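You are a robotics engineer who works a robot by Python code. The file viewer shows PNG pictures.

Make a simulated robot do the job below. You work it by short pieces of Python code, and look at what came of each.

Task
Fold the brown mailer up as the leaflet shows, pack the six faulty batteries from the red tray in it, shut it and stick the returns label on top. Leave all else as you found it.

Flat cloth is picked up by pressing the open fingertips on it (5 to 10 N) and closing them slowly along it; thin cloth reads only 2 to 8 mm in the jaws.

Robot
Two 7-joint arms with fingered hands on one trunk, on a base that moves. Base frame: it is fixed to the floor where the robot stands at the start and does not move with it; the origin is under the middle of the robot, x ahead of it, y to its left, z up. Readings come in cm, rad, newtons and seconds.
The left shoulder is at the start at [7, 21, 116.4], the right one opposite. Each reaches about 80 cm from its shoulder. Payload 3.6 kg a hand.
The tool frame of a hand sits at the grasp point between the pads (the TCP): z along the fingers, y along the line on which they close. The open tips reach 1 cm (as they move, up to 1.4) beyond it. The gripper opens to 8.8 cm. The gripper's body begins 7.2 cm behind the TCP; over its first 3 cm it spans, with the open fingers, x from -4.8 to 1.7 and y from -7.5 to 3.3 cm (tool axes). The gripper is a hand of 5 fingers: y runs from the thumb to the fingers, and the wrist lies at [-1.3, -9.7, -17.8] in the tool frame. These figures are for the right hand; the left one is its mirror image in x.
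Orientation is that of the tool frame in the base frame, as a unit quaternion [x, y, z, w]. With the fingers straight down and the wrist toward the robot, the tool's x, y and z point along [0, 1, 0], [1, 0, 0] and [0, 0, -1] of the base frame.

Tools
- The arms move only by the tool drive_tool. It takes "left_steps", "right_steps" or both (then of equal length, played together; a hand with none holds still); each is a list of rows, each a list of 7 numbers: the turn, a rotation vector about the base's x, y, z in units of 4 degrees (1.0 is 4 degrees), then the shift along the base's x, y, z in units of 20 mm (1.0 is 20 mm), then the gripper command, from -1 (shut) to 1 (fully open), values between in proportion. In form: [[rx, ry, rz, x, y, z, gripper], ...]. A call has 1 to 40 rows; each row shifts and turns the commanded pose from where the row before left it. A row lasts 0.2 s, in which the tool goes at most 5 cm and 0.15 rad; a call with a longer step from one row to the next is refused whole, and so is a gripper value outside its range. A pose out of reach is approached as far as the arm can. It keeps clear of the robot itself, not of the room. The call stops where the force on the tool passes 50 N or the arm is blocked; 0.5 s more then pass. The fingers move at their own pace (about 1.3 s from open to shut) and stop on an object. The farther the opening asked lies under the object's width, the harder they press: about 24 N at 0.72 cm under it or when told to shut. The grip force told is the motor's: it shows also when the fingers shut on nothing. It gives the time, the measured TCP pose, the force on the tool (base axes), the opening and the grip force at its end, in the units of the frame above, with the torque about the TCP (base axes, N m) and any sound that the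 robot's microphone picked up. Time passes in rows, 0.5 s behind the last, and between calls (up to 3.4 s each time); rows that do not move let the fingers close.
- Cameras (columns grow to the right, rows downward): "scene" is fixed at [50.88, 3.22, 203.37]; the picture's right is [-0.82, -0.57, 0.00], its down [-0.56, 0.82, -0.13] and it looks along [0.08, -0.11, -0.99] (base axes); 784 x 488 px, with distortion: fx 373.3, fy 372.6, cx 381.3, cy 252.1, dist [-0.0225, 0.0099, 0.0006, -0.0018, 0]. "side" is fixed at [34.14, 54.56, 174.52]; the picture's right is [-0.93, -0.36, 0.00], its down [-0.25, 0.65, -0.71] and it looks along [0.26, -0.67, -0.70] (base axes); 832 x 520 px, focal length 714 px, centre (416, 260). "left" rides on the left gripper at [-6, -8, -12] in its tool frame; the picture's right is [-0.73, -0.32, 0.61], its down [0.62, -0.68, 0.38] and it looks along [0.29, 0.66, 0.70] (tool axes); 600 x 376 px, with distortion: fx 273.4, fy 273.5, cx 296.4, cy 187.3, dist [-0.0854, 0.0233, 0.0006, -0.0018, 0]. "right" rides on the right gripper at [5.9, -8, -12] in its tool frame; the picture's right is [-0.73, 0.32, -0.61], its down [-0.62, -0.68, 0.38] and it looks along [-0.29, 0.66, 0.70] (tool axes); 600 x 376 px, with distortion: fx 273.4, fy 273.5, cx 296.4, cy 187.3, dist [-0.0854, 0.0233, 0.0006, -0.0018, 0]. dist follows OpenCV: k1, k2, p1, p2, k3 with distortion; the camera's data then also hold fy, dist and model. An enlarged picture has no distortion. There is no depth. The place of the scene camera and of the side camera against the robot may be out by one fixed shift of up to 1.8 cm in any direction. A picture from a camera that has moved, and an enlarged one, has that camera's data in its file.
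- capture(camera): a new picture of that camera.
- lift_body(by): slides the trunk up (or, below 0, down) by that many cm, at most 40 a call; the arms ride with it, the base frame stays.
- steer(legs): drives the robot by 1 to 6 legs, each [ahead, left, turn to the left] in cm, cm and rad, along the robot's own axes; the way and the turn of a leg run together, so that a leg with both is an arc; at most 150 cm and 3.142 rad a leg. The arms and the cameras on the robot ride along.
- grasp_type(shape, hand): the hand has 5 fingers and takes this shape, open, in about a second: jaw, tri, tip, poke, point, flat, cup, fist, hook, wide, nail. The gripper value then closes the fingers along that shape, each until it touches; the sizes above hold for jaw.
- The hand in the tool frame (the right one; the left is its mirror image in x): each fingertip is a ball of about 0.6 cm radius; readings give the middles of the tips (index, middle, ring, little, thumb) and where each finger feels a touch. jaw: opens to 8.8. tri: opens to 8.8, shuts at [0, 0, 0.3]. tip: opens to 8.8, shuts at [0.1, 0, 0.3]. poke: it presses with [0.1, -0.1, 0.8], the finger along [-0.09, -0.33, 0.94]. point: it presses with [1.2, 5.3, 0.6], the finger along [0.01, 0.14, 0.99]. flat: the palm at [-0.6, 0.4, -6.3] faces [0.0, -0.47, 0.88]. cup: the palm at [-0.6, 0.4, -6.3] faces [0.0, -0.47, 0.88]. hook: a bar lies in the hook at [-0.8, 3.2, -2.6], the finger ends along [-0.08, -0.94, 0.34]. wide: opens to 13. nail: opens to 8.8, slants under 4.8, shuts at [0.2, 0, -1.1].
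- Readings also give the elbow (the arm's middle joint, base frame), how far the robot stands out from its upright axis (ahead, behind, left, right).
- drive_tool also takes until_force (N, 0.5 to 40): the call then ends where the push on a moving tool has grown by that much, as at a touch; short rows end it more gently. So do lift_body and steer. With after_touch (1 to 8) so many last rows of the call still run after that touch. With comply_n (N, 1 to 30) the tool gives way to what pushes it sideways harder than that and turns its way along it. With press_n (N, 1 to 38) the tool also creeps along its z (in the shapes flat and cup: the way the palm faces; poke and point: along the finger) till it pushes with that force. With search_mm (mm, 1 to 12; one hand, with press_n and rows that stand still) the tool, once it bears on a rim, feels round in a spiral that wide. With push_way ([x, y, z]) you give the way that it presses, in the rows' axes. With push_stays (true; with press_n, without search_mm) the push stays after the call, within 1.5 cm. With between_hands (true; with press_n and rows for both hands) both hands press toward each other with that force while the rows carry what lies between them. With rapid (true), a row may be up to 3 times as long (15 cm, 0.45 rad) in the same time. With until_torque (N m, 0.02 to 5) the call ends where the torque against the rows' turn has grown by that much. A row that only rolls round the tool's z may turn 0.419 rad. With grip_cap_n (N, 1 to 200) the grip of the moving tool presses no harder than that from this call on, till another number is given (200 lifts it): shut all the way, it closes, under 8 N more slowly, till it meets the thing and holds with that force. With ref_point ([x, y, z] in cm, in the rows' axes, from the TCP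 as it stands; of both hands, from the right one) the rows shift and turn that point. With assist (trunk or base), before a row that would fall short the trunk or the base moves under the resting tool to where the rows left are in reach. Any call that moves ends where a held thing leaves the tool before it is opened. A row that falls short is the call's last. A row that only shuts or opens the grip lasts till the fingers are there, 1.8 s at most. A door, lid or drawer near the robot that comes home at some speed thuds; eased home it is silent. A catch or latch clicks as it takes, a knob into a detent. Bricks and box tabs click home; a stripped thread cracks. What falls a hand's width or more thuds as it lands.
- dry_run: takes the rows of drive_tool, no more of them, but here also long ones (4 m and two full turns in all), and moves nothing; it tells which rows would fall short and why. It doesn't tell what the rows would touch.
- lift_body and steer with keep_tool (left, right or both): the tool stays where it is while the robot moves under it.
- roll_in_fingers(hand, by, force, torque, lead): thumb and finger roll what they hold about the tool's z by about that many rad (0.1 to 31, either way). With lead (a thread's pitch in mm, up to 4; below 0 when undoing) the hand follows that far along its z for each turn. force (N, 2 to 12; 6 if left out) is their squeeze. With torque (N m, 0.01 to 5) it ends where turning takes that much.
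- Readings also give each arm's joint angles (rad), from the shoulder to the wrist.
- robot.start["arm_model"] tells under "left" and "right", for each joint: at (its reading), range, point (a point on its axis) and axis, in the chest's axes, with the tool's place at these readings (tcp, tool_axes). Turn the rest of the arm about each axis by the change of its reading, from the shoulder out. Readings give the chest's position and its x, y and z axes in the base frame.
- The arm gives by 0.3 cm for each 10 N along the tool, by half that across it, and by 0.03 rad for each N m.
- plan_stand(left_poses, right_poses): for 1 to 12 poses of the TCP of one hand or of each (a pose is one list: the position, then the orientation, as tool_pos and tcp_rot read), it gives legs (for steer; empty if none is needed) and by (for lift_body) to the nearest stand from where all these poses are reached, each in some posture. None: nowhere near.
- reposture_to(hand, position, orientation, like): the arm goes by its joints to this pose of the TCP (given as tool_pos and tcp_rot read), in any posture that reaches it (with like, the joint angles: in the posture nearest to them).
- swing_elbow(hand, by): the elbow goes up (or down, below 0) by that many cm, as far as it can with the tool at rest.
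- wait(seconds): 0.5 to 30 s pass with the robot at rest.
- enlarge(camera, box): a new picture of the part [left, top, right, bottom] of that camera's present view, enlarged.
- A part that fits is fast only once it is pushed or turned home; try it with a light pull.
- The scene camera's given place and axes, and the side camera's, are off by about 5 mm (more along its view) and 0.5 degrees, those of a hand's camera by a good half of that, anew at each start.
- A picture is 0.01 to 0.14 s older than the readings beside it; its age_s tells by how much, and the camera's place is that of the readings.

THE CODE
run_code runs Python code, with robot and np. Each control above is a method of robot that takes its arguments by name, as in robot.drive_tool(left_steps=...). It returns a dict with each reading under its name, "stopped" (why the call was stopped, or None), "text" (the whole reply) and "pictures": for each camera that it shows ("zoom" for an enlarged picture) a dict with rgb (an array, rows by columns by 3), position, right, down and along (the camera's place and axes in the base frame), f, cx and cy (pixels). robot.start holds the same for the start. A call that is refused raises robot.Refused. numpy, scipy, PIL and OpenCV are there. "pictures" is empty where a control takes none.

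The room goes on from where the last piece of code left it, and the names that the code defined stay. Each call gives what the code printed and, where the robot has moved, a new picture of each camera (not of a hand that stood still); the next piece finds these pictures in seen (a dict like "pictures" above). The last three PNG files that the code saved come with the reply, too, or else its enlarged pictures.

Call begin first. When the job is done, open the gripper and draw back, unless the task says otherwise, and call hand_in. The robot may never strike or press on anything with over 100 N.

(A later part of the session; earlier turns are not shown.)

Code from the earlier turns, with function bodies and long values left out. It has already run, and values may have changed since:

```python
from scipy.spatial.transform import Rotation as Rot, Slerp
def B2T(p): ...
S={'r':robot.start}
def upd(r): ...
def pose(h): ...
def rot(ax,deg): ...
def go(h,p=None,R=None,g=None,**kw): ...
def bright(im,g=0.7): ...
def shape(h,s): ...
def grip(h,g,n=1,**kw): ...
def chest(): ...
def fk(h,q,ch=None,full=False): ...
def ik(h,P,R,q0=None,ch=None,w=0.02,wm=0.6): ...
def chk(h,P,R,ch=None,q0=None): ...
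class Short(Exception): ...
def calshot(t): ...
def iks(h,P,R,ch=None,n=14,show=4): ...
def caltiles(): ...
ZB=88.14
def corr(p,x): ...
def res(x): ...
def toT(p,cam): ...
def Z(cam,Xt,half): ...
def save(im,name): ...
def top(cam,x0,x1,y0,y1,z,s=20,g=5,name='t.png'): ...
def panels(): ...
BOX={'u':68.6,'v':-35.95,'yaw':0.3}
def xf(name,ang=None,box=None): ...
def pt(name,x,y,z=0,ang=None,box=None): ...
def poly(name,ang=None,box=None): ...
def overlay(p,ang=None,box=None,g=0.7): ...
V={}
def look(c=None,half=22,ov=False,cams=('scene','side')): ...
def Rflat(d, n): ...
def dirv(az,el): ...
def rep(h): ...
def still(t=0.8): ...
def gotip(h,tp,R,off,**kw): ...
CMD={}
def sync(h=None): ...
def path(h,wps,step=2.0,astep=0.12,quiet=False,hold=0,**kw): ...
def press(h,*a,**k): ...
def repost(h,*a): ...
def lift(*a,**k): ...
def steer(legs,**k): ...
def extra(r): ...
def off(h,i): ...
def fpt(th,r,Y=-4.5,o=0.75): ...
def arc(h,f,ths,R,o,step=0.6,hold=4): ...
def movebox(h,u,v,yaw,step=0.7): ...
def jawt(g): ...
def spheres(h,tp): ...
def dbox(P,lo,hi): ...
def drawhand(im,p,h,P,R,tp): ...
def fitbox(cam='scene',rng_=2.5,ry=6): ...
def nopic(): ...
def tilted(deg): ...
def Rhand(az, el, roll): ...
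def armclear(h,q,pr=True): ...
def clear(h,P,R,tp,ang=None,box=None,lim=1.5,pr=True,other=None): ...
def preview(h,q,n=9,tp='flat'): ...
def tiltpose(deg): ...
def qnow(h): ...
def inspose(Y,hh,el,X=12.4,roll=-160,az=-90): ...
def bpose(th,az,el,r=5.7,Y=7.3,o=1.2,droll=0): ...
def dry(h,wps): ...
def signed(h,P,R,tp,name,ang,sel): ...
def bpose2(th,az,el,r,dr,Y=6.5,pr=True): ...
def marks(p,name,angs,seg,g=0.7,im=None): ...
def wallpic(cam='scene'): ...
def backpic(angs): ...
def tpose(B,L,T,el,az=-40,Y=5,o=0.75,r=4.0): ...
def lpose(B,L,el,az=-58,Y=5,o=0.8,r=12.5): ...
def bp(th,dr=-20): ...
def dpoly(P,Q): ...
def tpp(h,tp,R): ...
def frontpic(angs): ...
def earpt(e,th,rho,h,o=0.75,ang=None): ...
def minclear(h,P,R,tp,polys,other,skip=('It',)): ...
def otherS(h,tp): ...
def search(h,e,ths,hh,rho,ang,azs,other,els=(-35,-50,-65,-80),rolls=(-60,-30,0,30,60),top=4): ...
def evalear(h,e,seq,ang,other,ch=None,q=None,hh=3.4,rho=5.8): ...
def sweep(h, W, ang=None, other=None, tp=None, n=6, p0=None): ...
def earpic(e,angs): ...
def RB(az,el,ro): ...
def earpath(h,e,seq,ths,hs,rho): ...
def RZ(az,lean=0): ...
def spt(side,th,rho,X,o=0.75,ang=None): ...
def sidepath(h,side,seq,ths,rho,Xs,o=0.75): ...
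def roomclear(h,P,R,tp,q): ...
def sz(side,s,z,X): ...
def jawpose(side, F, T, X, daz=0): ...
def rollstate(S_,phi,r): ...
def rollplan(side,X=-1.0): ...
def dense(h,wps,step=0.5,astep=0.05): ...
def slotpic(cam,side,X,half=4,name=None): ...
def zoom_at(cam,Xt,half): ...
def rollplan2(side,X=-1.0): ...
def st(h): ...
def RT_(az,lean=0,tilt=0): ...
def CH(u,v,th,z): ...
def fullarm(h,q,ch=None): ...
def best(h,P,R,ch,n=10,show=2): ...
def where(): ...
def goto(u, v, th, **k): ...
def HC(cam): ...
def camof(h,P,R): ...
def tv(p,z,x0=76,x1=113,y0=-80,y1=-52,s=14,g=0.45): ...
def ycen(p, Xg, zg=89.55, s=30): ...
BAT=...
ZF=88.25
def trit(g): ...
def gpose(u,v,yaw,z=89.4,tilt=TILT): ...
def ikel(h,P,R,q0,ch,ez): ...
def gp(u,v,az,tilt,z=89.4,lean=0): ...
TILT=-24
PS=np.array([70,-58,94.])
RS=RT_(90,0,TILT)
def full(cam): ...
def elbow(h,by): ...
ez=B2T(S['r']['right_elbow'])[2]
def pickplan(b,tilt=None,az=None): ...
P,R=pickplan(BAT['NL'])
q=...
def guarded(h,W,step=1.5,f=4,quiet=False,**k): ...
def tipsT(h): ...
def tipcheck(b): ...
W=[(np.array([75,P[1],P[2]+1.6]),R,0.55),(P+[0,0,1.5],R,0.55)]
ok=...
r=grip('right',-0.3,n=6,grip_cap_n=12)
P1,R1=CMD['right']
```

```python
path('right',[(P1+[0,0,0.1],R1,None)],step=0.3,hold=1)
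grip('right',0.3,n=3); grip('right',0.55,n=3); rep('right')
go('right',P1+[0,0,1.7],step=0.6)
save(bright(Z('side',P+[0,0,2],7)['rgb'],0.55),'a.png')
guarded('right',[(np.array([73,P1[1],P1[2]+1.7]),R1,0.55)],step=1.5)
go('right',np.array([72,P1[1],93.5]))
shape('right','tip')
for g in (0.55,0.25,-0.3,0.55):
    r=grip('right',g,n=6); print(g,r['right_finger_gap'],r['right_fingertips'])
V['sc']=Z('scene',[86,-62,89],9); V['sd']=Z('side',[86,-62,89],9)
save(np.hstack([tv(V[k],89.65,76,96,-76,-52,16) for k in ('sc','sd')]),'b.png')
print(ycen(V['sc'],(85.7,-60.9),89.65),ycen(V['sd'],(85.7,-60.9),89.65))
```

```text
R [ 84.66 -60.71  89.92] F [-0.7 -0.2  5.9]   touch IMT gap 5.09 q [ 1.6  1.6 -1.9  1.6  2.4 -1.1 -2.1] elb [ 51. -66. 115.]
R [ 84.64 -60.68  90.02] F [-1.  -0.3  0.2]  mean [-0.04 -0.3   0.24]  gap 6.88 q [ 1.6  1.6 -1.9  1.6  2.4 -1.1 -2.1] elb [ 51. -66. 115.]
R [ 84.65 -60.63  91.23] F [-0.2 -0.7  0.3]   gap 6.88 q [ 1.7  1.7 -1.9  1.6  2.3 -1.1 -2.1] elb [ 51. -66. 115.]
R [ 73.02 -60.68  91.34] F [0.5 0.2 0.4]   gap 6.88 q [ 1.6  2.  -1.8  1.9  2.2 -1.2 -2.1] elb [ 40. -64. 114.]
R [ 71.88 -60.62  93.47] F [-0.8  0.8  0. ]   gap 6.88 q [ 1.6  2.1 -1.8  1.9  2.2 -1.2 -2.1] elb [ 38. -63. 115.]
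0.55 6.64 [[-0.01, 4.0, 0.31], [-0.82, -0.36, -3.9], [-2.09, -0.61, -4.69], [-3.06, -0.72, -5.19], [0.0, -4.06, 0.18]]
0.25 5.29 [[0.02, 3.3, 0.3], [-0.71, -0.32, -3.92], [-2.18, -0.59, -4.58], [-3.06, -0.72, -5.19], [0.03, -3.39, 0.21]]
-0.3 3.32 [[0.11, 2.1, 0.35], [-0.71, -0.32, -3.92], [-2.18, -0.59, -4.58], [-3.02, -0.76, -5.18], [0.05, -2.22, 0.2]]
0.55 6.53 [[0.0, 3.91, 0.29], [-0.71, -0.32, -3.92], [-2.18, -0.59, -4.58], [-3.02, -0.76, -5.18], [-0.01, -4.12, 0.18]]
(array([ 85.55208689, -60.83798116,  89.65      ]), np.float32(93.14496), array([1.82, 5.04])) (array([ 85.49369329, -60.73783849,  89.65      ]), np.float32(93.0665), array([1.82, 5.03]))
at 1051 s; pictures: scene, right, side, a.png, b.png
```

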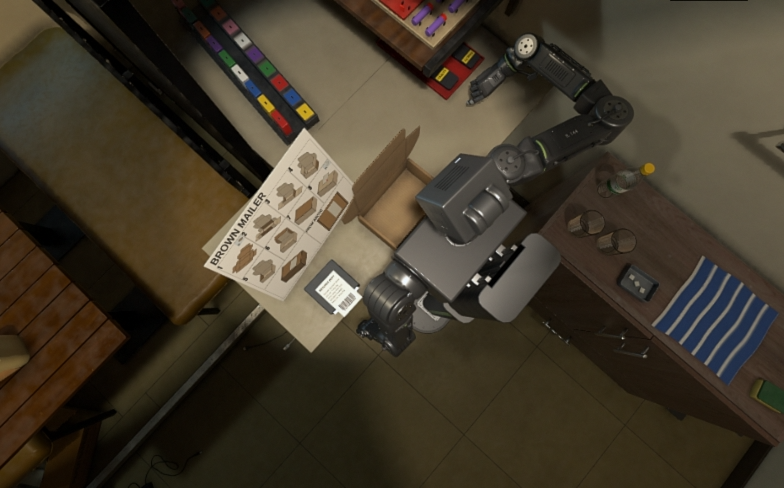

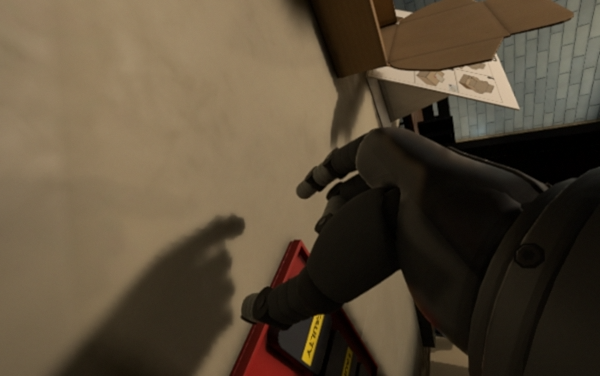

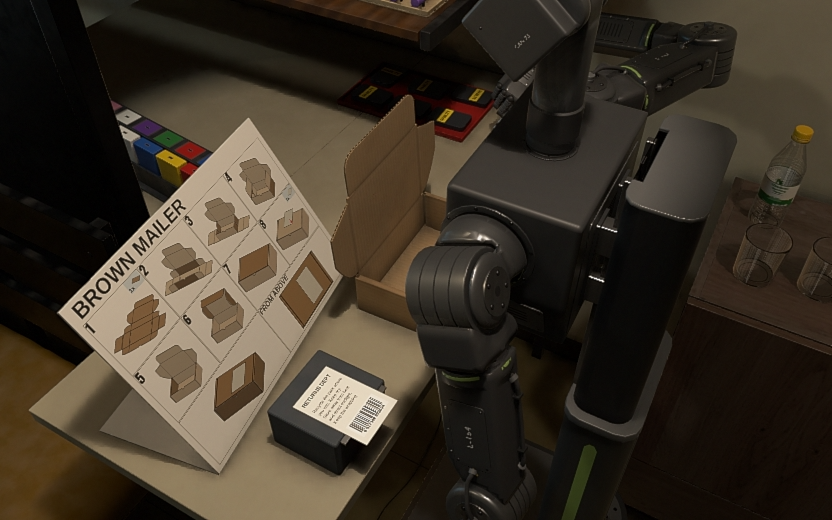

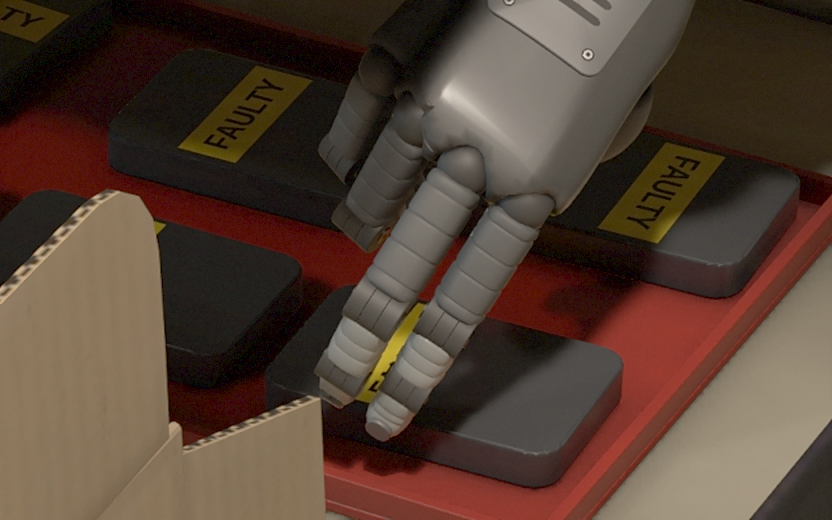

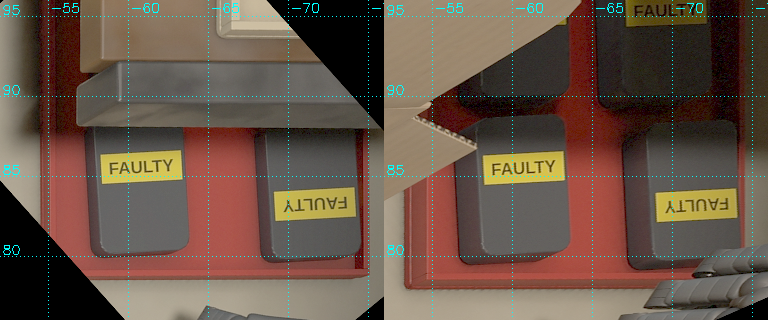

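```python
def tipt(g):
    y=np.interp(g,[-1,-0.3,0.25,0.55,1],[0.55,2.1,3.3,3.97,4.95])
    return np.array([[0,y,0.3],[-0.8,-0.33,-3.9],[-2.1,-0.6,-4.6],[-3.05,-0.7,-5.2],[0,-y-0.1,0.2]])
def pickplan(b,tilt=None,az=None,zc=0.72):
    u,v,yw=b; tilt=TILT if tilt is None else tilt
    R=RT_(90+yw if az is None else az,0.8,tilt); tp=tipt(0.4); c=(tp[0]+tp[4])/2
    return np.array([u,v,ZF+zc])-R@c,R
def grasp(b,cap=14,g0=0.55,**k):
    P,R=pickplan(b,**k)
    ok=guarded('right',[(P+[0,0,0.7],R,g0)],step=0.5,f=3)
    if not ok: return False
    guarded('right',[(P+[0,0,-0.1],R,g0)],step=0.2,f=2.5)
    CMD.pop('right',None); t=tipsT('right')[[0,4]]; print('tips',((t-[b[0],b[1],ZF])@rot([0,0,1],b[2])).round(2).tolist())
    if t[:,2].mean()>ZF+1.0: print('too high'); return False
    grip('right',0.32,n=2,grip_cap_n=cap); r=grip('right',-0.3,n=5,grip_cap_n=cap); rep('right')
    t=tipsT('right')[[0,4]]; print('tips',((t-[b[0],b[1],ZF])@rot([0,0,1],b[2])).round(2).tolist(),r['right_grip_force'])
    return 4.5<r['right_finger_gap']<5.8
BAT['NL']=(84.5,-60.8,3.1)
P,R=pickplan(BAT['NL'])
ok=guarded('right',[(np.array([75,P[1],P[2]+1.6]),R,0.55),(P+[0,0,1.5],R,0.55)])
if ok and grasp(BAT['NL']):
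    sync('right'); P1,R1=CMD['right']
    path('right',[(P1+[0,0,1.5],R1,None)],step=0.3,hold=5); print(S['r']['right_wrist_torque'],S['r']['right_touch'])
save(bright(Z('side',P+[0,0,2],7)['rgb'],0.55),'a.png'); save(bright(HC('right')['rgb'],0.55),'b.png')
```

```text
R [ 74.91 -60.65  90.67] F [ 0.2 -0.4  0.1]   gap 6.53 q [ 1.6  2.  -1.9  1.8  2.3 -1.2 -2.1] elb [ 42. -65. 115.]
R [ 84.39 -60.81  90.61] F [-0.8 -1.1  0.2]   gap 6.53 q [ 1.6  1.6 -1.9  1.6  2.4 -1.1 -2.1] elb [ 51. -66. 115.]
      {'shelf': 2.9}
R [ 84.37 -60.67  89.76] F [0.7 0.2 0. ]   gap 6.53 q [ 1.6  1.6 -1.9  1.6  2.4 -1.1 -2.1] elb [ 51. -66. 115.]
      {'shelf': 3.7}
STOPPED: stopped in row 4 (right hand): the force on the tool changed by as much as was asked; the commanded pose now l
R [ 84.4  -60.77  89.31] F [ 0.1 -0.6  0.3]   touch T gap 6.53 q [ 1.6  1.6 -1.9  1.6  2.4 -1.1 -2.2] elb [ 51. -66. 115.]
      {'shelf': 4.0}
tips [[0.04, 3.95, 0.83], [-0.03, -4.08, 0.87]]
R [ 84.5  -60.66  89.35] F [-0.  -0.5  2.2]  mean [0.14 0.05 2.48]  touch IT gap 5.05 q [ 1.6  1.6 -1.9  1.6  2.4 -1.1 -2.2] elb [ 51. -66. 115.]
tips [[0.02, 3.15, 0.92], [0.14, -3.13, 0.83]] 14.6
R [ 84.46 -60.71  90.85] F [ 0.  -0.8 -1.4]  mean [ 0.05 -0.14 -1.27]  touch IT gap 5.02 q [ 1.6  1.6 -1.9  1.6  2.4 -1.1 -2.1] elb [ 51. -66. 115.]
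[-0.03, -0.01, -0.01] [[0.05, 2.73, 0.3], None, None, None, [0.01, -2.86, 0.32]]
at 1065 s; pictures: scene, right, side, a.png, b.png
```

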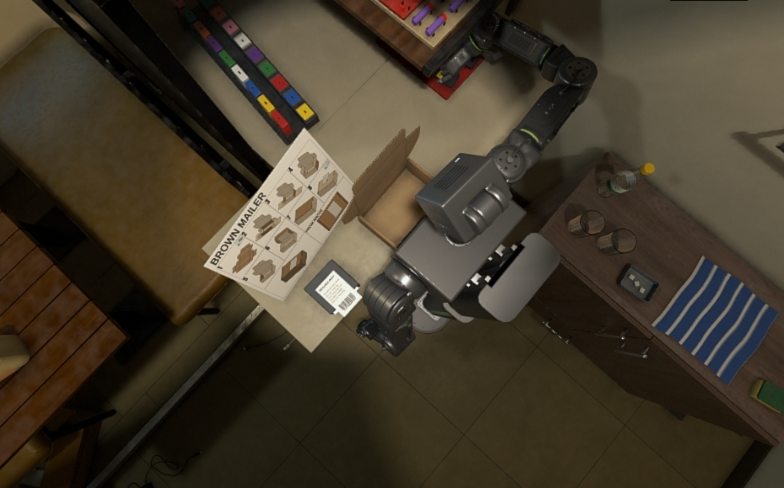

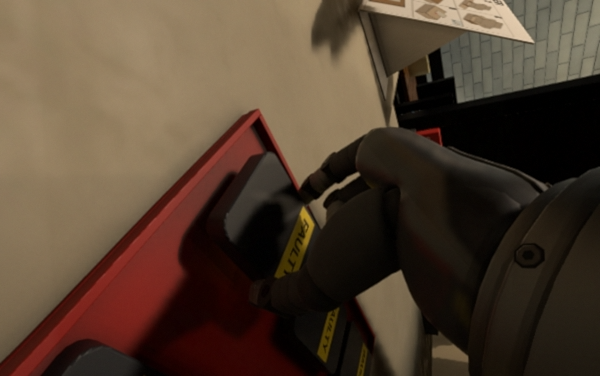

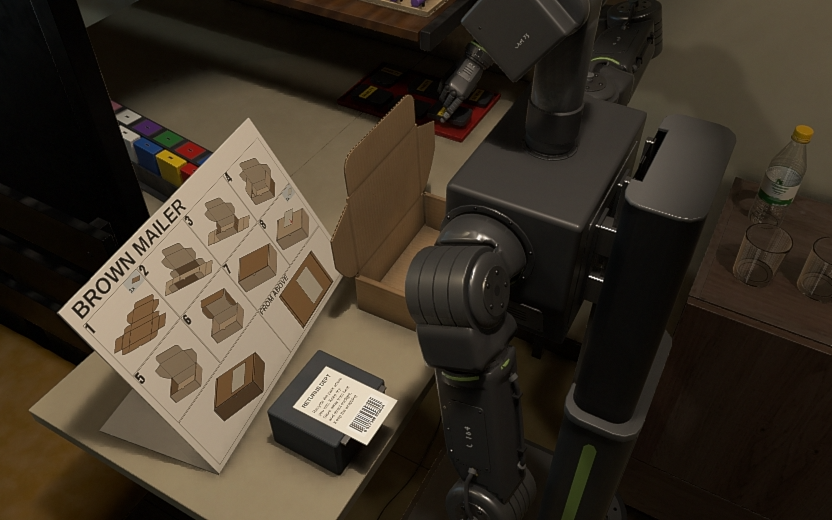

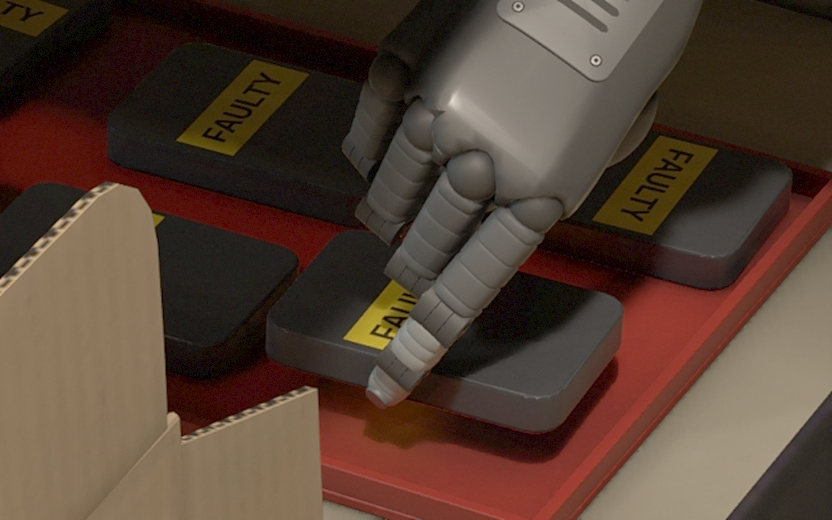

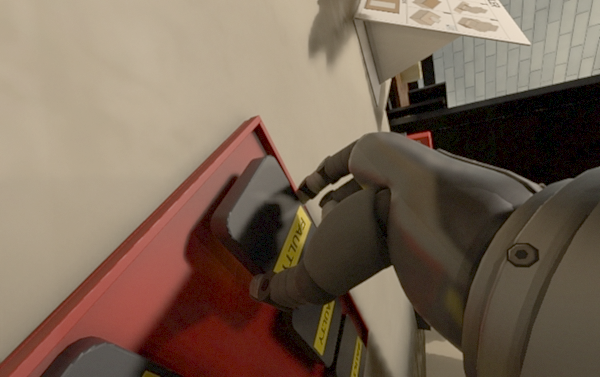

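```python
def tipc(R): tp=tipt(0.2); return R@((tp[0]+tp[4])/2)
def extract():
    P1,R1=CMD['right']
    ok=guarded('right',[(np.array([73,P1[1],P1[2]]),R1,None)],step=1.5,f=5)
    if not ok: return False
    go('right',np.array([70,-57,92.5]),RT_(90,0.8,TILT),step=1.2)
    lift(128-chest()[0][2],keep_tool='right'); u,v,t=where(); goto(28,v,t,keep_tool='right'); rep('right'); sync('right')
    return S['r']['right_finger_gap']>4.5
def placeplan(X,Y,level,tilt=None):
    R=RT_(90+BOX['yaw'],0.8,TILT if tilt is None else tilt)
    c=pt('base',X,Y,0); c[2]=ZB+0.65+1.35*level; P=c-tipc(R)
    hz=98.3
    return [(np.array([P[0],-42,hz]),R,None),(np.array([P[0],P[1],hz]),R,None),(P+[0,0,0.7],R,None)],P,R
if extract():
    for Y in (-4.2,4.2):
        W,P,R=placeplan(1.2,Y,0); q=qnow('right')
        sweep('right',W+[(P,R,None)],tp=tipt(0.55))
        for w in W: q=chk('right',w[0],w[1],q0=q); print(fullarm('right',q))
        dry('right',W)
look(half=20,ov=True,cams=('scene',))
```

```text
R [ 73.01 -60.79  90.82] F [ 0.4  1.1 -1. ]   touch IT gap 5.02 q [ 1.6  2.  -1.8  1.9  2.3 -1.2 -2.2] elb [ 39. -64. 115.]
R [ 69.85 -56.99  92.51] F [ 0.2 -0.7 -0.7]   touch IT gap 5.02 q [ 1.5  2.2 -1.8  2.1  2.2 -1.1 -2. ] elb [ 36. -62. 116.]
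chest [ 43.1 -14.2 128. ]
chest [ 27.9 -14.1 127.9] [25.79, -17.78, -0.13]
at [ 27.9 -14.2   0.1]
R [ 69.45 -57.3   92.39] F [-0.6  0.6 -1.3]   touch IT gap 4.97 q [ 1.7  1.5 -2.3  1.5  2.6 -0.8 -2.4] elb [ 40. -65. 126.]
 seg 0 
 seg 1 
 seg 2 table:0.9/Tt base:0.6/Tt
 seg 3 table:0.2/Tt base:-0.1/Tt
right err 0.00 minmarg 0.32 j3 q [ 1.78  1.55 -2.24  2.14  1.92 -0.56 -1.51] elb [ 38. -66. 127.] wr [ 61. -52. 115.]
{}
right err 0.00 minmarg 0.20 j4 q [ 1.24  0.99 -1.72  2.31  0.84 -0.67 -0.18] elb [ 53. -59. 121.] wr [ 61. -32. 115.]
{}
right err 0.00 minmarg 0.38 j4 q [ 1.03  0.92 -1.74  2.13  0.62 -0.54 -0.17] elb [ 52. -58. 117.] wr [ 61. -32. 106.]
{}
every row is in reach
right fingertips at the last pose, as now bent (base frame): [[63.8, -27.3, 89.5], [62.0, -30.4, 94.5], [63.0, -30.7, 95.6], [63.8, -31.0, 96.4], [63.2, -33.6, 89.5]]
 seg 0 
 seg 1 
 seg 2 table:0.9/Tt base:0.6/Tt
 seg 3 table:0.2/Tt base:-0.1/Tt
right err 0.00 minmarg 0.33 j3 q [ 1.77  1.56 -2.24  2.15  1.92 -0.56 -1.51] elb [ 38. -66. 127.] wr [ 61. -52. 115.]
{}
right err 0.00 minmarg 0.28 j4 q [ 1.24  0.68 -1.71  2.24  0.68 -0.82  0.08] elb [ 59. -52. 119.] wr [ 61. -23. 115.]
{}
right err 0.00 minmarg 0.45 j4 q [ 1.05  0.65 -1.76  2.06  0.48 -0.69  0.07] elb [ 57. -51. 114.] wr [ 61. -23. 106.]
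{}
every row is in reach
right fingertips at the last pose, as now bent (base frame): [[64.8, -19.0, 89.5], [63.0, -22.1, 94.5], [64.0, -22.3, 95.6], [64.7, -22.6, 96.4], [64.1, -25.3, 89.5]]
at 1078 s; pictures: scene, right, left, side, scene_z.png
```

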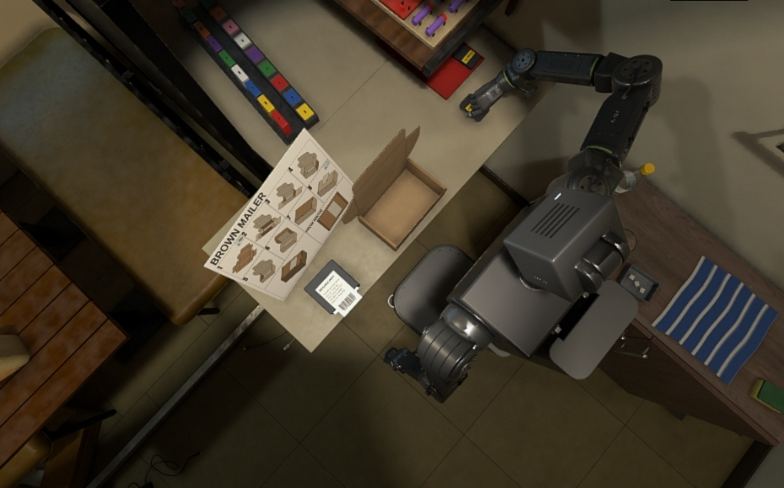

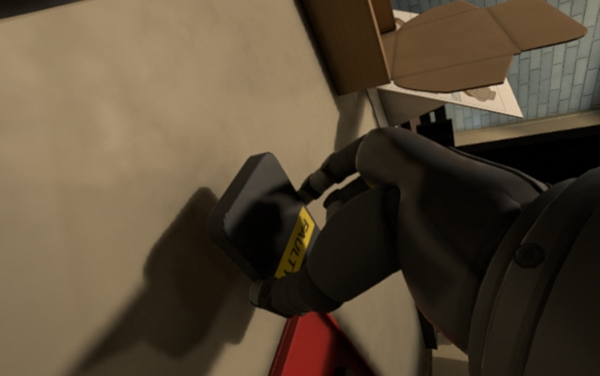

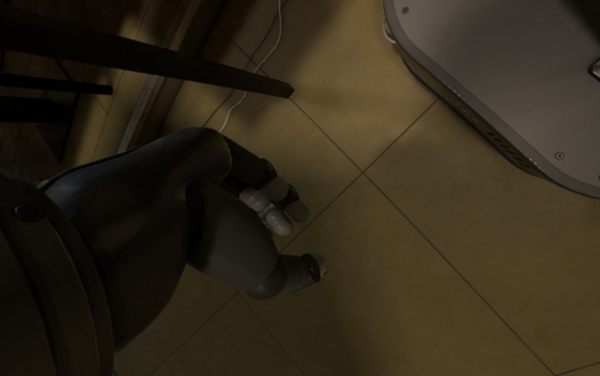

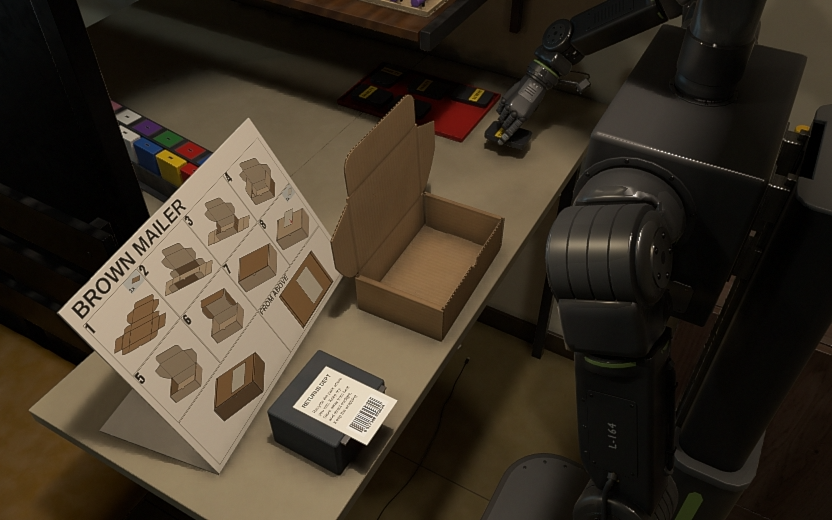

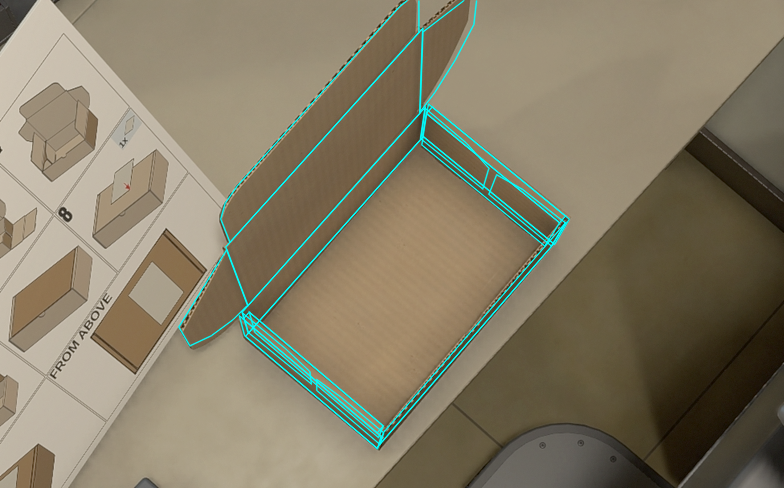

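```python
def place(X,Y,level,tilt=None):
    W,P,R=placeplan(X,Y,level,tilt)
    path('right',W[:2],step=1.3)
    if not guarded('right',W[2:],step=1.0,f=3): return False
    guarded('right',[(P+[0,0,-0.5],R,None)],step=0.2,f=2.0)
    CMD.pop('right',None); z=tipsT('right')[[0,4],2].mean(); print('tip height over floor',round(z-ZB,2))
    if z-ZB>1.3+1.4*level: print('too high'); return False
    grip('right',0.3,n=3); grip('right',0.5,n=3); sync('right'); P1,R1=CMD['right']
    if not guarded('right',[(P1+[0,0,2],R1,None)],step=0.7,f=3): return False
    path('right',[(np.array([P1[0],P1[1],98.5]),R1,None),(np.array([P1[0],-42,98.5]),R1,None),(PS,RS,0.55)],step=2)
    return True
print(place(1.2,4.2,0))
look(half=16,ov=False)
```

```text
R [ 66.72 -13.25  98.29] F [ 0.4  0.4 -1.1]   touch IT gap 4.93 q [ 1.3  0.7 -1.7  2.2  0.7 -0.8  0.1] elb [ 59. -52. 120.]
R [ 66.78 -13.19  89.78] F [ 0.7  0.4 -1.5]   touch IT gap 4.93 q [ 1.1  0.6 -1.8  2.1  0.4 -0.7  0.1] elb [ 58. -51. 115.]
STOPPED: stopped in row 4 (right hand): the force on the tool changed by as much as was asked; the commanded pose now l
R [ 66.62 -13.26  89.34] F [-0.2 -0.  -0.5]   touch IT gap 4.93 q [ 1.1  0.6 -1.8  2.1  0.4 -0.7  0.1] elb [ 58. -51. 115.]
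tip height over floor 0.97
R [ 66.78 -13.32  91.33] F [-0.1 -0.  -0.6]   gap 6.81 q [ 1.1  0.7 -1.8  2.1  0.5 -0.7  0.1] elb [ 58. -52. 116.]
R [ 69.92 -58.01  94.09] F [ 0.  -0.3 -0.4]   gap 6.96 q [ 1.4  1.5 -2.   1.6  2.5 -0.8 -2.3] elb [ 39. -66. 126.]
True
at 1104 s; pictures: scene, right, side, scene_z.png, side_z.png
```

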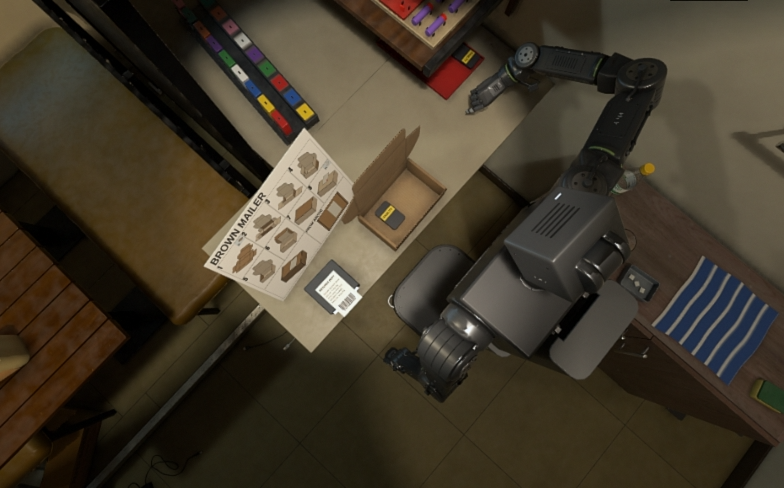

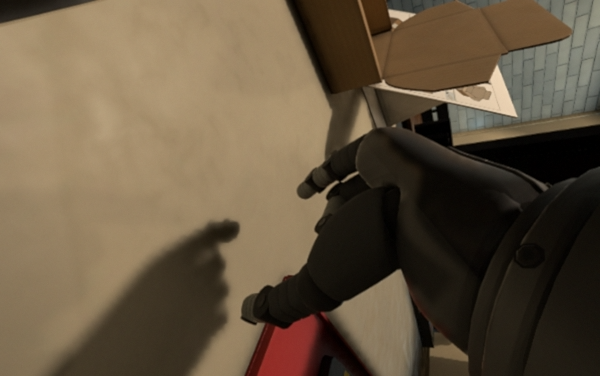

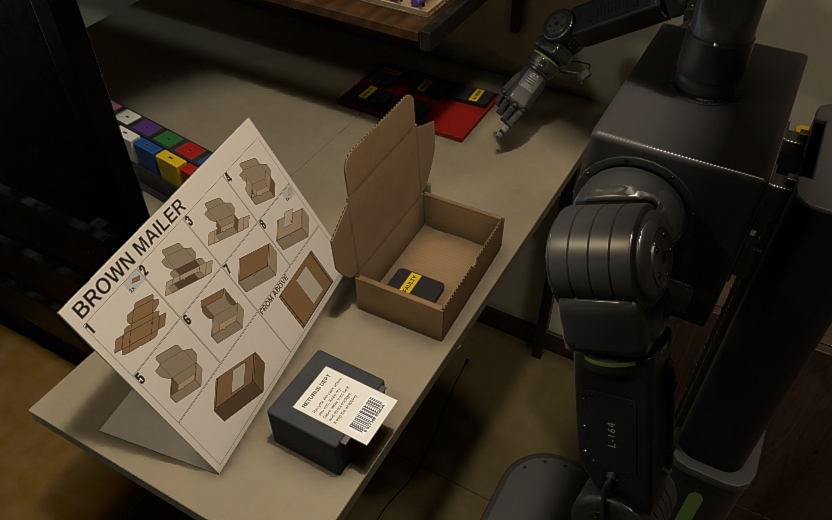

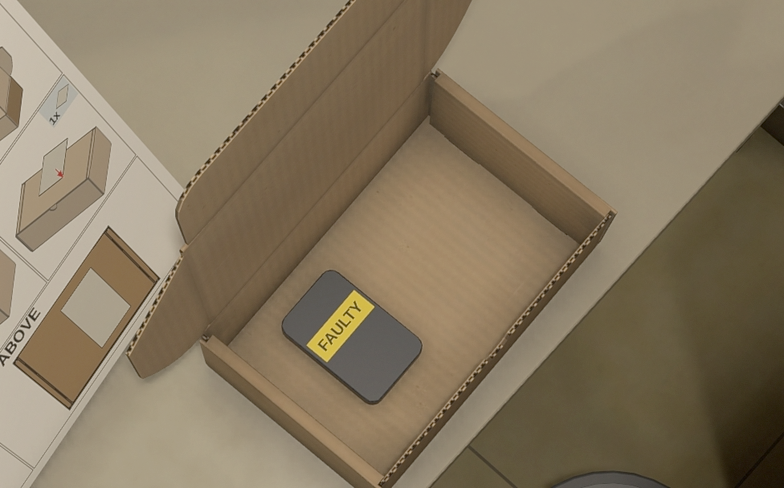

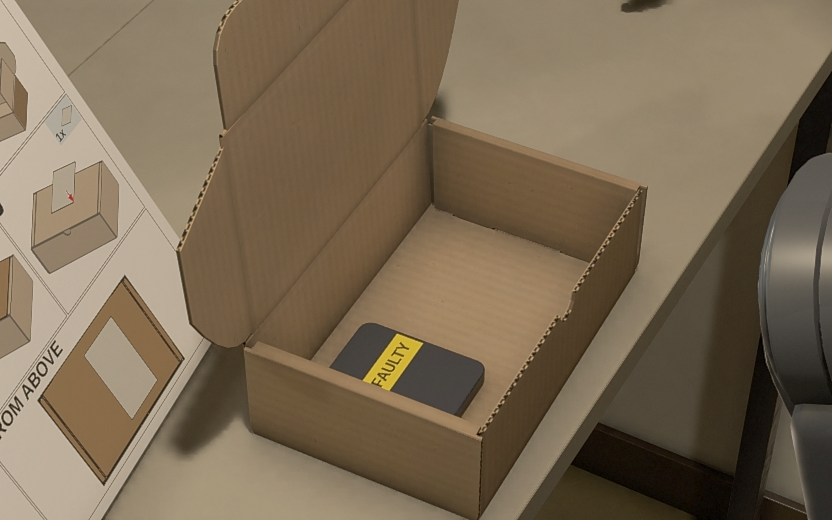

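```python
def enter(cu=44,z=114.5,ez=109):
    u,v,t=where(); goto(cu,v,t,keep_tool='right')
    lift(z-chest()[0][2],keep_tool='right')
    e=B2T(S['r']['right_elbow'])[2]
    if e-ez>1: elbow('right',ez-e)
    sync('right')
TILT=-26; RS=RT_(90,0.8,TILT)
enter()
P,R=pickplan(BAT['ML'])
W=[(np.array([76,P[1],P[2]+1.6]),R,0.55),(np.array([85,P[1],P[2]+1.4]),R,0.55),(P+[0,0,1.2],R,0.55)]
q=qnow('right')
for w in W:
    q,e,m=ikel('right',w[0],w[1],q,None,109); print(round(e,2),m.min().round(2),q.round(1),fk('right',q,None,True)[2][3].round(0),fullarm('right',q))
dry('right',W); nopic()
```

```text
chest [ 43.7 -14.2 128. ] [41.38, -19.27, -0.13]
at [ 43.6 -13.7   0.1]
chest [ 43.8 -14.1 114.8]
R [ 69.89 -57.86  94.02] F [0.1 0.6 0. ]   gap 6.96 q [ 1.8  2.2 -1.8  2.1  2.1 -1.4 -1.9] elb [ 35. -61. 110.]
{}
0.0 0.13 [ 2.   2.  -2.   1.8  2.1 -1.3 -2. ] [ 41. -64. 109.] {}
0.0 0.0 [ 2.5  1.8 -2.6  1.6  2.1 -1.2 -2. ] [ 50. -65. 109.] {'shelf': 3.2}
0.0 0.15 [ 0.8  1.3 -0.8  1.3  2.1 -1.3 -2. ] [ 59. -64. 109.] {'shelf': 2.5}
every row is in reach
right fingertips at the last pose, as now bent (base frame): [[86.1, -68.4, 90.2], [84.4, -72.6, 94.2], [85.3, -73.0, 95.4], [85.8, -73.2, 96.4], [85.1, -76.5, 90.1]]
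at 1112 s; pictures: scene, left, side, n.png
```

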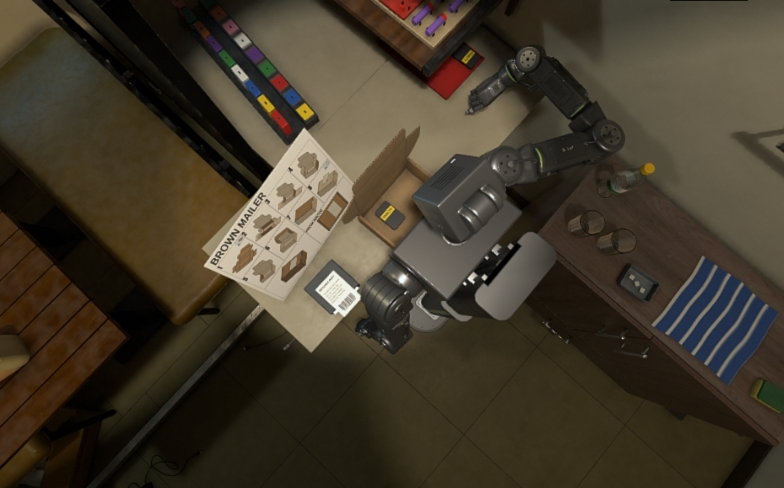

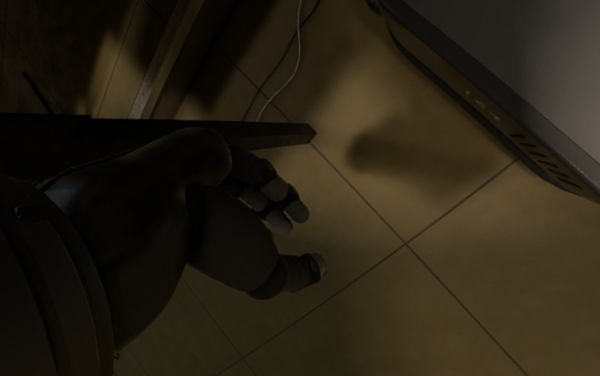

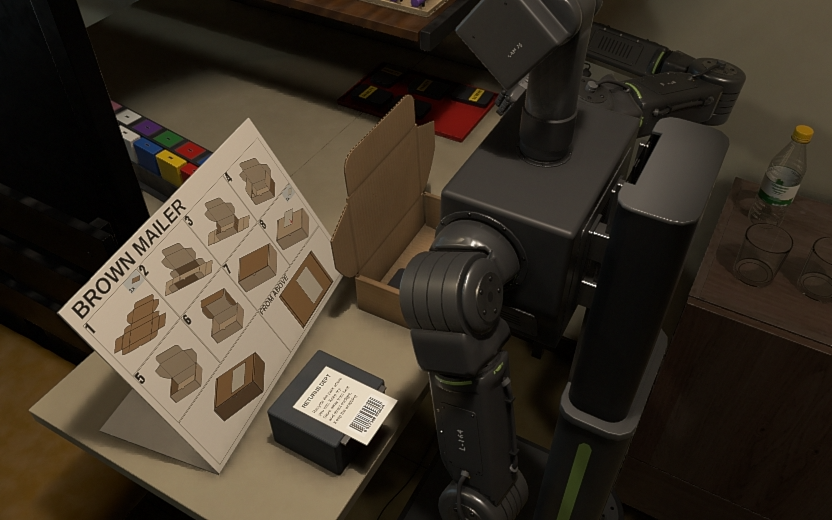

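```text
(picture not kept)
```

```python
def creep(P,R,g=None,seg=3.0,lim=1.3,f=4):
    # straight move in short guarded pieces, lowering the elbow when the forearm nears the shelf
    if 'right' not in CMD: sync('right')
    P0,R0=CMD['right']; n=max(1,int(np.ceil(np.linalg.norm(P-P0)/seg))); sl=Slerp([0,1],Rot.from_matrix([R0,R]))
    for s in np.linspace(0,1,n+1)[1:]:
        w=(P0+(P-P0)*s,sl(s).as_matrix(),g)
        for k in range(2):
            ez=B2T(S['r']['right_elbow'])[2]; q,e,m=ikel('right',w[0],w[1],qnow('right'),None,ez+0.5); c=fullarm('right',q).get('shelf',5)
            if c>=lim+0.5 or k==1: break
            elbow('right',-4)
        if c<lim or e>0.3: print('no room',c,e); return False
        r=path('right',[w],step=1.5,until_force=f,quiet=True)
        if r['stopped']: rep('right'); return False
    rep('right'); print('     ',fullarm('right',qnow('right'))); return True
TILT=-29; RS=RT_(90,0.8,TILT)
P,R=pickplan(BAT['ML'])
ok=guarded('right',[(np.array([76,P[1],P[2]+1.5]),R,0.55)]) and creep(P+[0,0,1.2],R)
if ok and grasp(BAT['ML']):
    sync('right'); P1,R1=CMD['right']
    path('right',[(P1+[0,0,1.3],R1,None)],step=0.3,hold=5,until_force=6); print(S['r']['right_wrist_torque'],fullarm('right',qnow('right')))
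save(bright(Z('side',P+[0,0,2],9)['rgb'],0.5),'a.png'); save(bright(HC('right')['rgb'],0.5),'b.png')
```

```text
R [ 76.07 -60.46  90.79] F [ 0.  -0.2  0.7]   gap 6.96 q [ 1.7  2.  -1.9  1.9  2.3 -1.1 -2.1] elb [ 41. -64. 112.]
R [ 91.7  -60.69  90.55] F [-0.1 -0.3 -0.8]   gap 6.96 q [ 0.5  1.4 -0.6  1.4  2.3 -1.2 -2.1] elb [ 56. -65. 110.]
{'shelf': 2.9}
R [ 94.2  -60.46  90.37] F [-0.6 -0.9  0.4]   gap 6.96 q [ 0.6  1.3 -0.6  1.3  2.1 -1.2 -2. ] elb [ 58. -64. 108.]
      {'shelf': 3.1}
R [ 94.19 -60.38  89.93] F [-0.4 -0.1  0.8]   gap 6.96 q [ 0.6  1.3 -0.6  1.3  2.1 -1.2 -2. ] elb [ 58. -64. 108.]
      {'shelf': 3.5}
STOPPED: stopped in row 4 (right hand): the force on the tool changed by as much as was asked; the commanded pose now l
R [ 94.11 -60.62  89.23] F [ 0.3 -0.2  1.1]   touch T gap 6.92 q [ 0.6  1.3 -0.6  1.3  2.1 -1.2 -2. ] elb [ 58. -64. 107.]
      {'shelf': 3.9}
tips [[-0.16, 3.99, 0.76], [-0.09, -4.16, 0.66]]
R [ 94.09 -60.63  89.26] F [-0.1 -0.9  0.5]  mean [ 0.05 -0.33  1.41]  touch IT gap 4.89 q [ 0.6  1.3 -0.6  1.3  2.1 -1.2 -2. ] elb [ 58. -64. 108.]
tips [[-0.19, 2.8, 0.7], [-0.1, -3.49, 0.71]] 14.1
R [ 94.31 -60.68  90.56] F [ 0.7  0.3 -0.7]  mean [ 0.15 -0.38 -0.85]  touch IT gap 4.89 q [ 0.6  1.3 -0.6  1.3  2.1 -1.3 -2. ] elb [ 58. -64. 108.]
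[0.02, -0.01, -0.03] {'shelf': 3.0}
at 1138 s; pictures: scene, right, side, a.png, b.png
```

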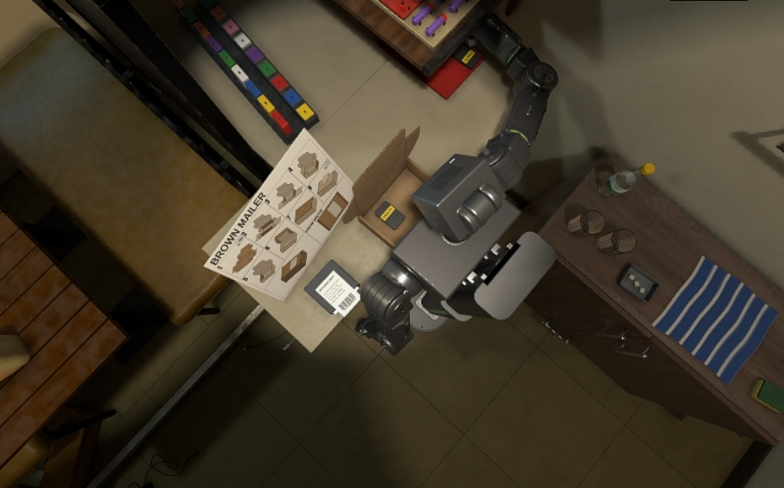

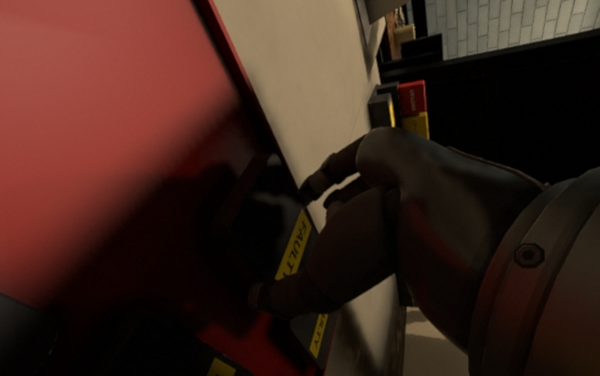

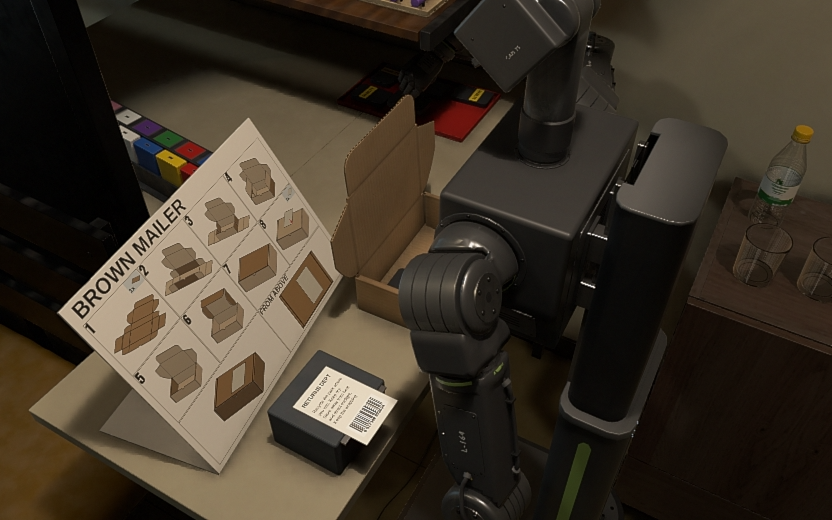

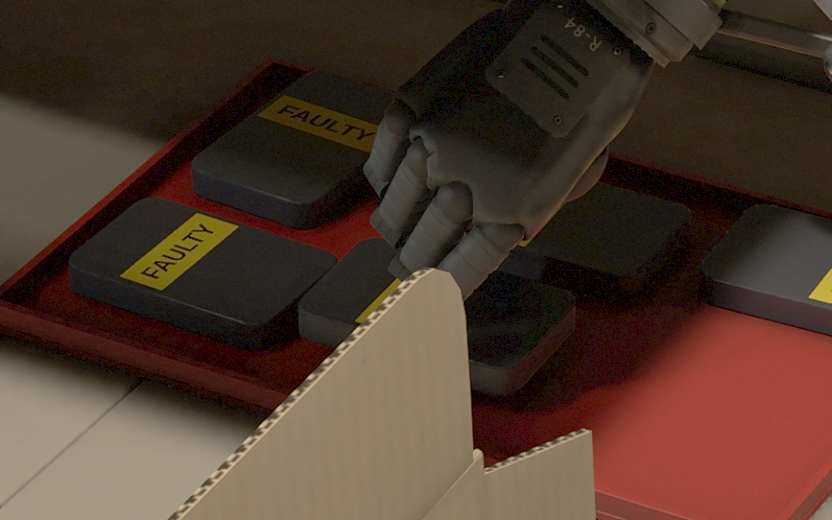

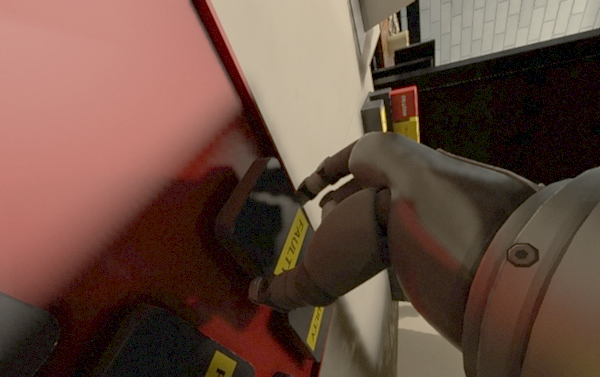

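```python
def extract():
    P1,R1=CMD['right']
    if P1[0]>87:
        if not creep(np.array([86,P1[1],P1[2]+0.2]),R1,lim=1.0,f=5): return False
    P1,R1=CMD['right']
    if not guarded('right',[(np.array([73,P1[1],max(P1[2],90.9)]),R1,None)],step=1.5,f=5): return False
    go('right',np.array([70,-57,92.5]),RT_(90,0.8,TILT),step=1.2)
    lift(128-chest()[0][2],keep_tool='right'); u,v,t=where(); goto(28,v,t,keep_tool='right'); rep('right'); sync('right')
    return S['r']['right_finger_gap']>4.5
ok=extract()
W,P,R=placeplan(1.2,-4.2,0); sweep('right',W+[(P,R,None)],tp=tipt(0.55))
if ok: print(place(1.2,-4.2,0))
look(half=16,ov=False,cams=('scene',))
```

```text
R [ 86.1  -60.52  90.76] F [ 0.4  0.3 -1.1]   touch IT gap 4.99 q [ 0.3  1.7 -0.7  1.6  2.6 -1.  -2.3] elb [ 52. -66. 118.]
      {'shelf': 3.1}
R [ 73.25 -60.47  91.06] F [-0.8 -0.6 -0.9]   touch IT gap 4.97 q [ 1.   2.1 -1.5  1.9  2.6 -1.  -2.5] elb [ 41. -63. 121.]
R [ 70.06 -56.87  92.39] F [-0.1 -0.6 -0.9]   touch IT gap 4.97 q [ 1.1  2.2 -1.5  2.1  2.6 -0.9 -2.4] elb [ 37. -61. 122.]
chest [ 43.8 -14.1 128.2]
chest [ 28.3 -14.2 128.2] [26.12, -17.55, -0.125]
at [ 28.2 -14.    0.4]
R [ 70.38 -56.87  92.44] F [ 0.7 -1.4 -0.3]   touch IT gap 4.99 q [ 1.2  1.5 -1.9  1.6  2.6 -0.7 -2.5] elb [ 39. -65. 126.]
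 seg 0 
 seg 1 
 seg 2 table:0.9/Tt base:0.6/Tt
 seg 3 table:0.2/Tt base:-0.1/Tt
R [ 66.95 -21.53  98.33] F [ 0.2  0.1 -1.1]   touch IT gap 4.99 q [ 1.1  1.  -1.6  2.4  0.7 -0.7 -0.1] elb [ 52. -60. 120.]
R [ 66.86 -21.62  89.83] F [ 0.3 -0.4 -1. ]   touch IT gap 4.99 q [ 0.9  0.9 -1.7  2.2  0.4 -0.6 -0.1] elb [ 51. -58. 115.]
STOPPED: stopped in row 4 (right hand): the force on the tool changed by as much as was asked; the commanded pose now l
R [ 66.76 -21.6   89.36] F [-0.1  0.1 -0.7]   touch IT gap 4.95 q [ 0.9  0.9 -1.7  2.2  0.4 -0.6 -0.1] elb [ 51. -58. 115.]
tip height over floor 0.98
R [ 66.7  -21.6   91.51] F [ 0.5 -0.7  1. ]   gap 6.6 q [ 0.9  1.  -1.6  2.2  0.5 -0.6 -0.1] elb [ 51. -58. 116.]
R [ 69.99 -57.88  94.08] F [-0.2  0.2  0.9]   gap 6.81 q [ 1.2  1.6 -1.7  1.6  2.6 -0.8 -2.4] elb [ 38. -66. 126.]
True
at 1180 s; pictures: scene, right, left, side, scene_z.png
```

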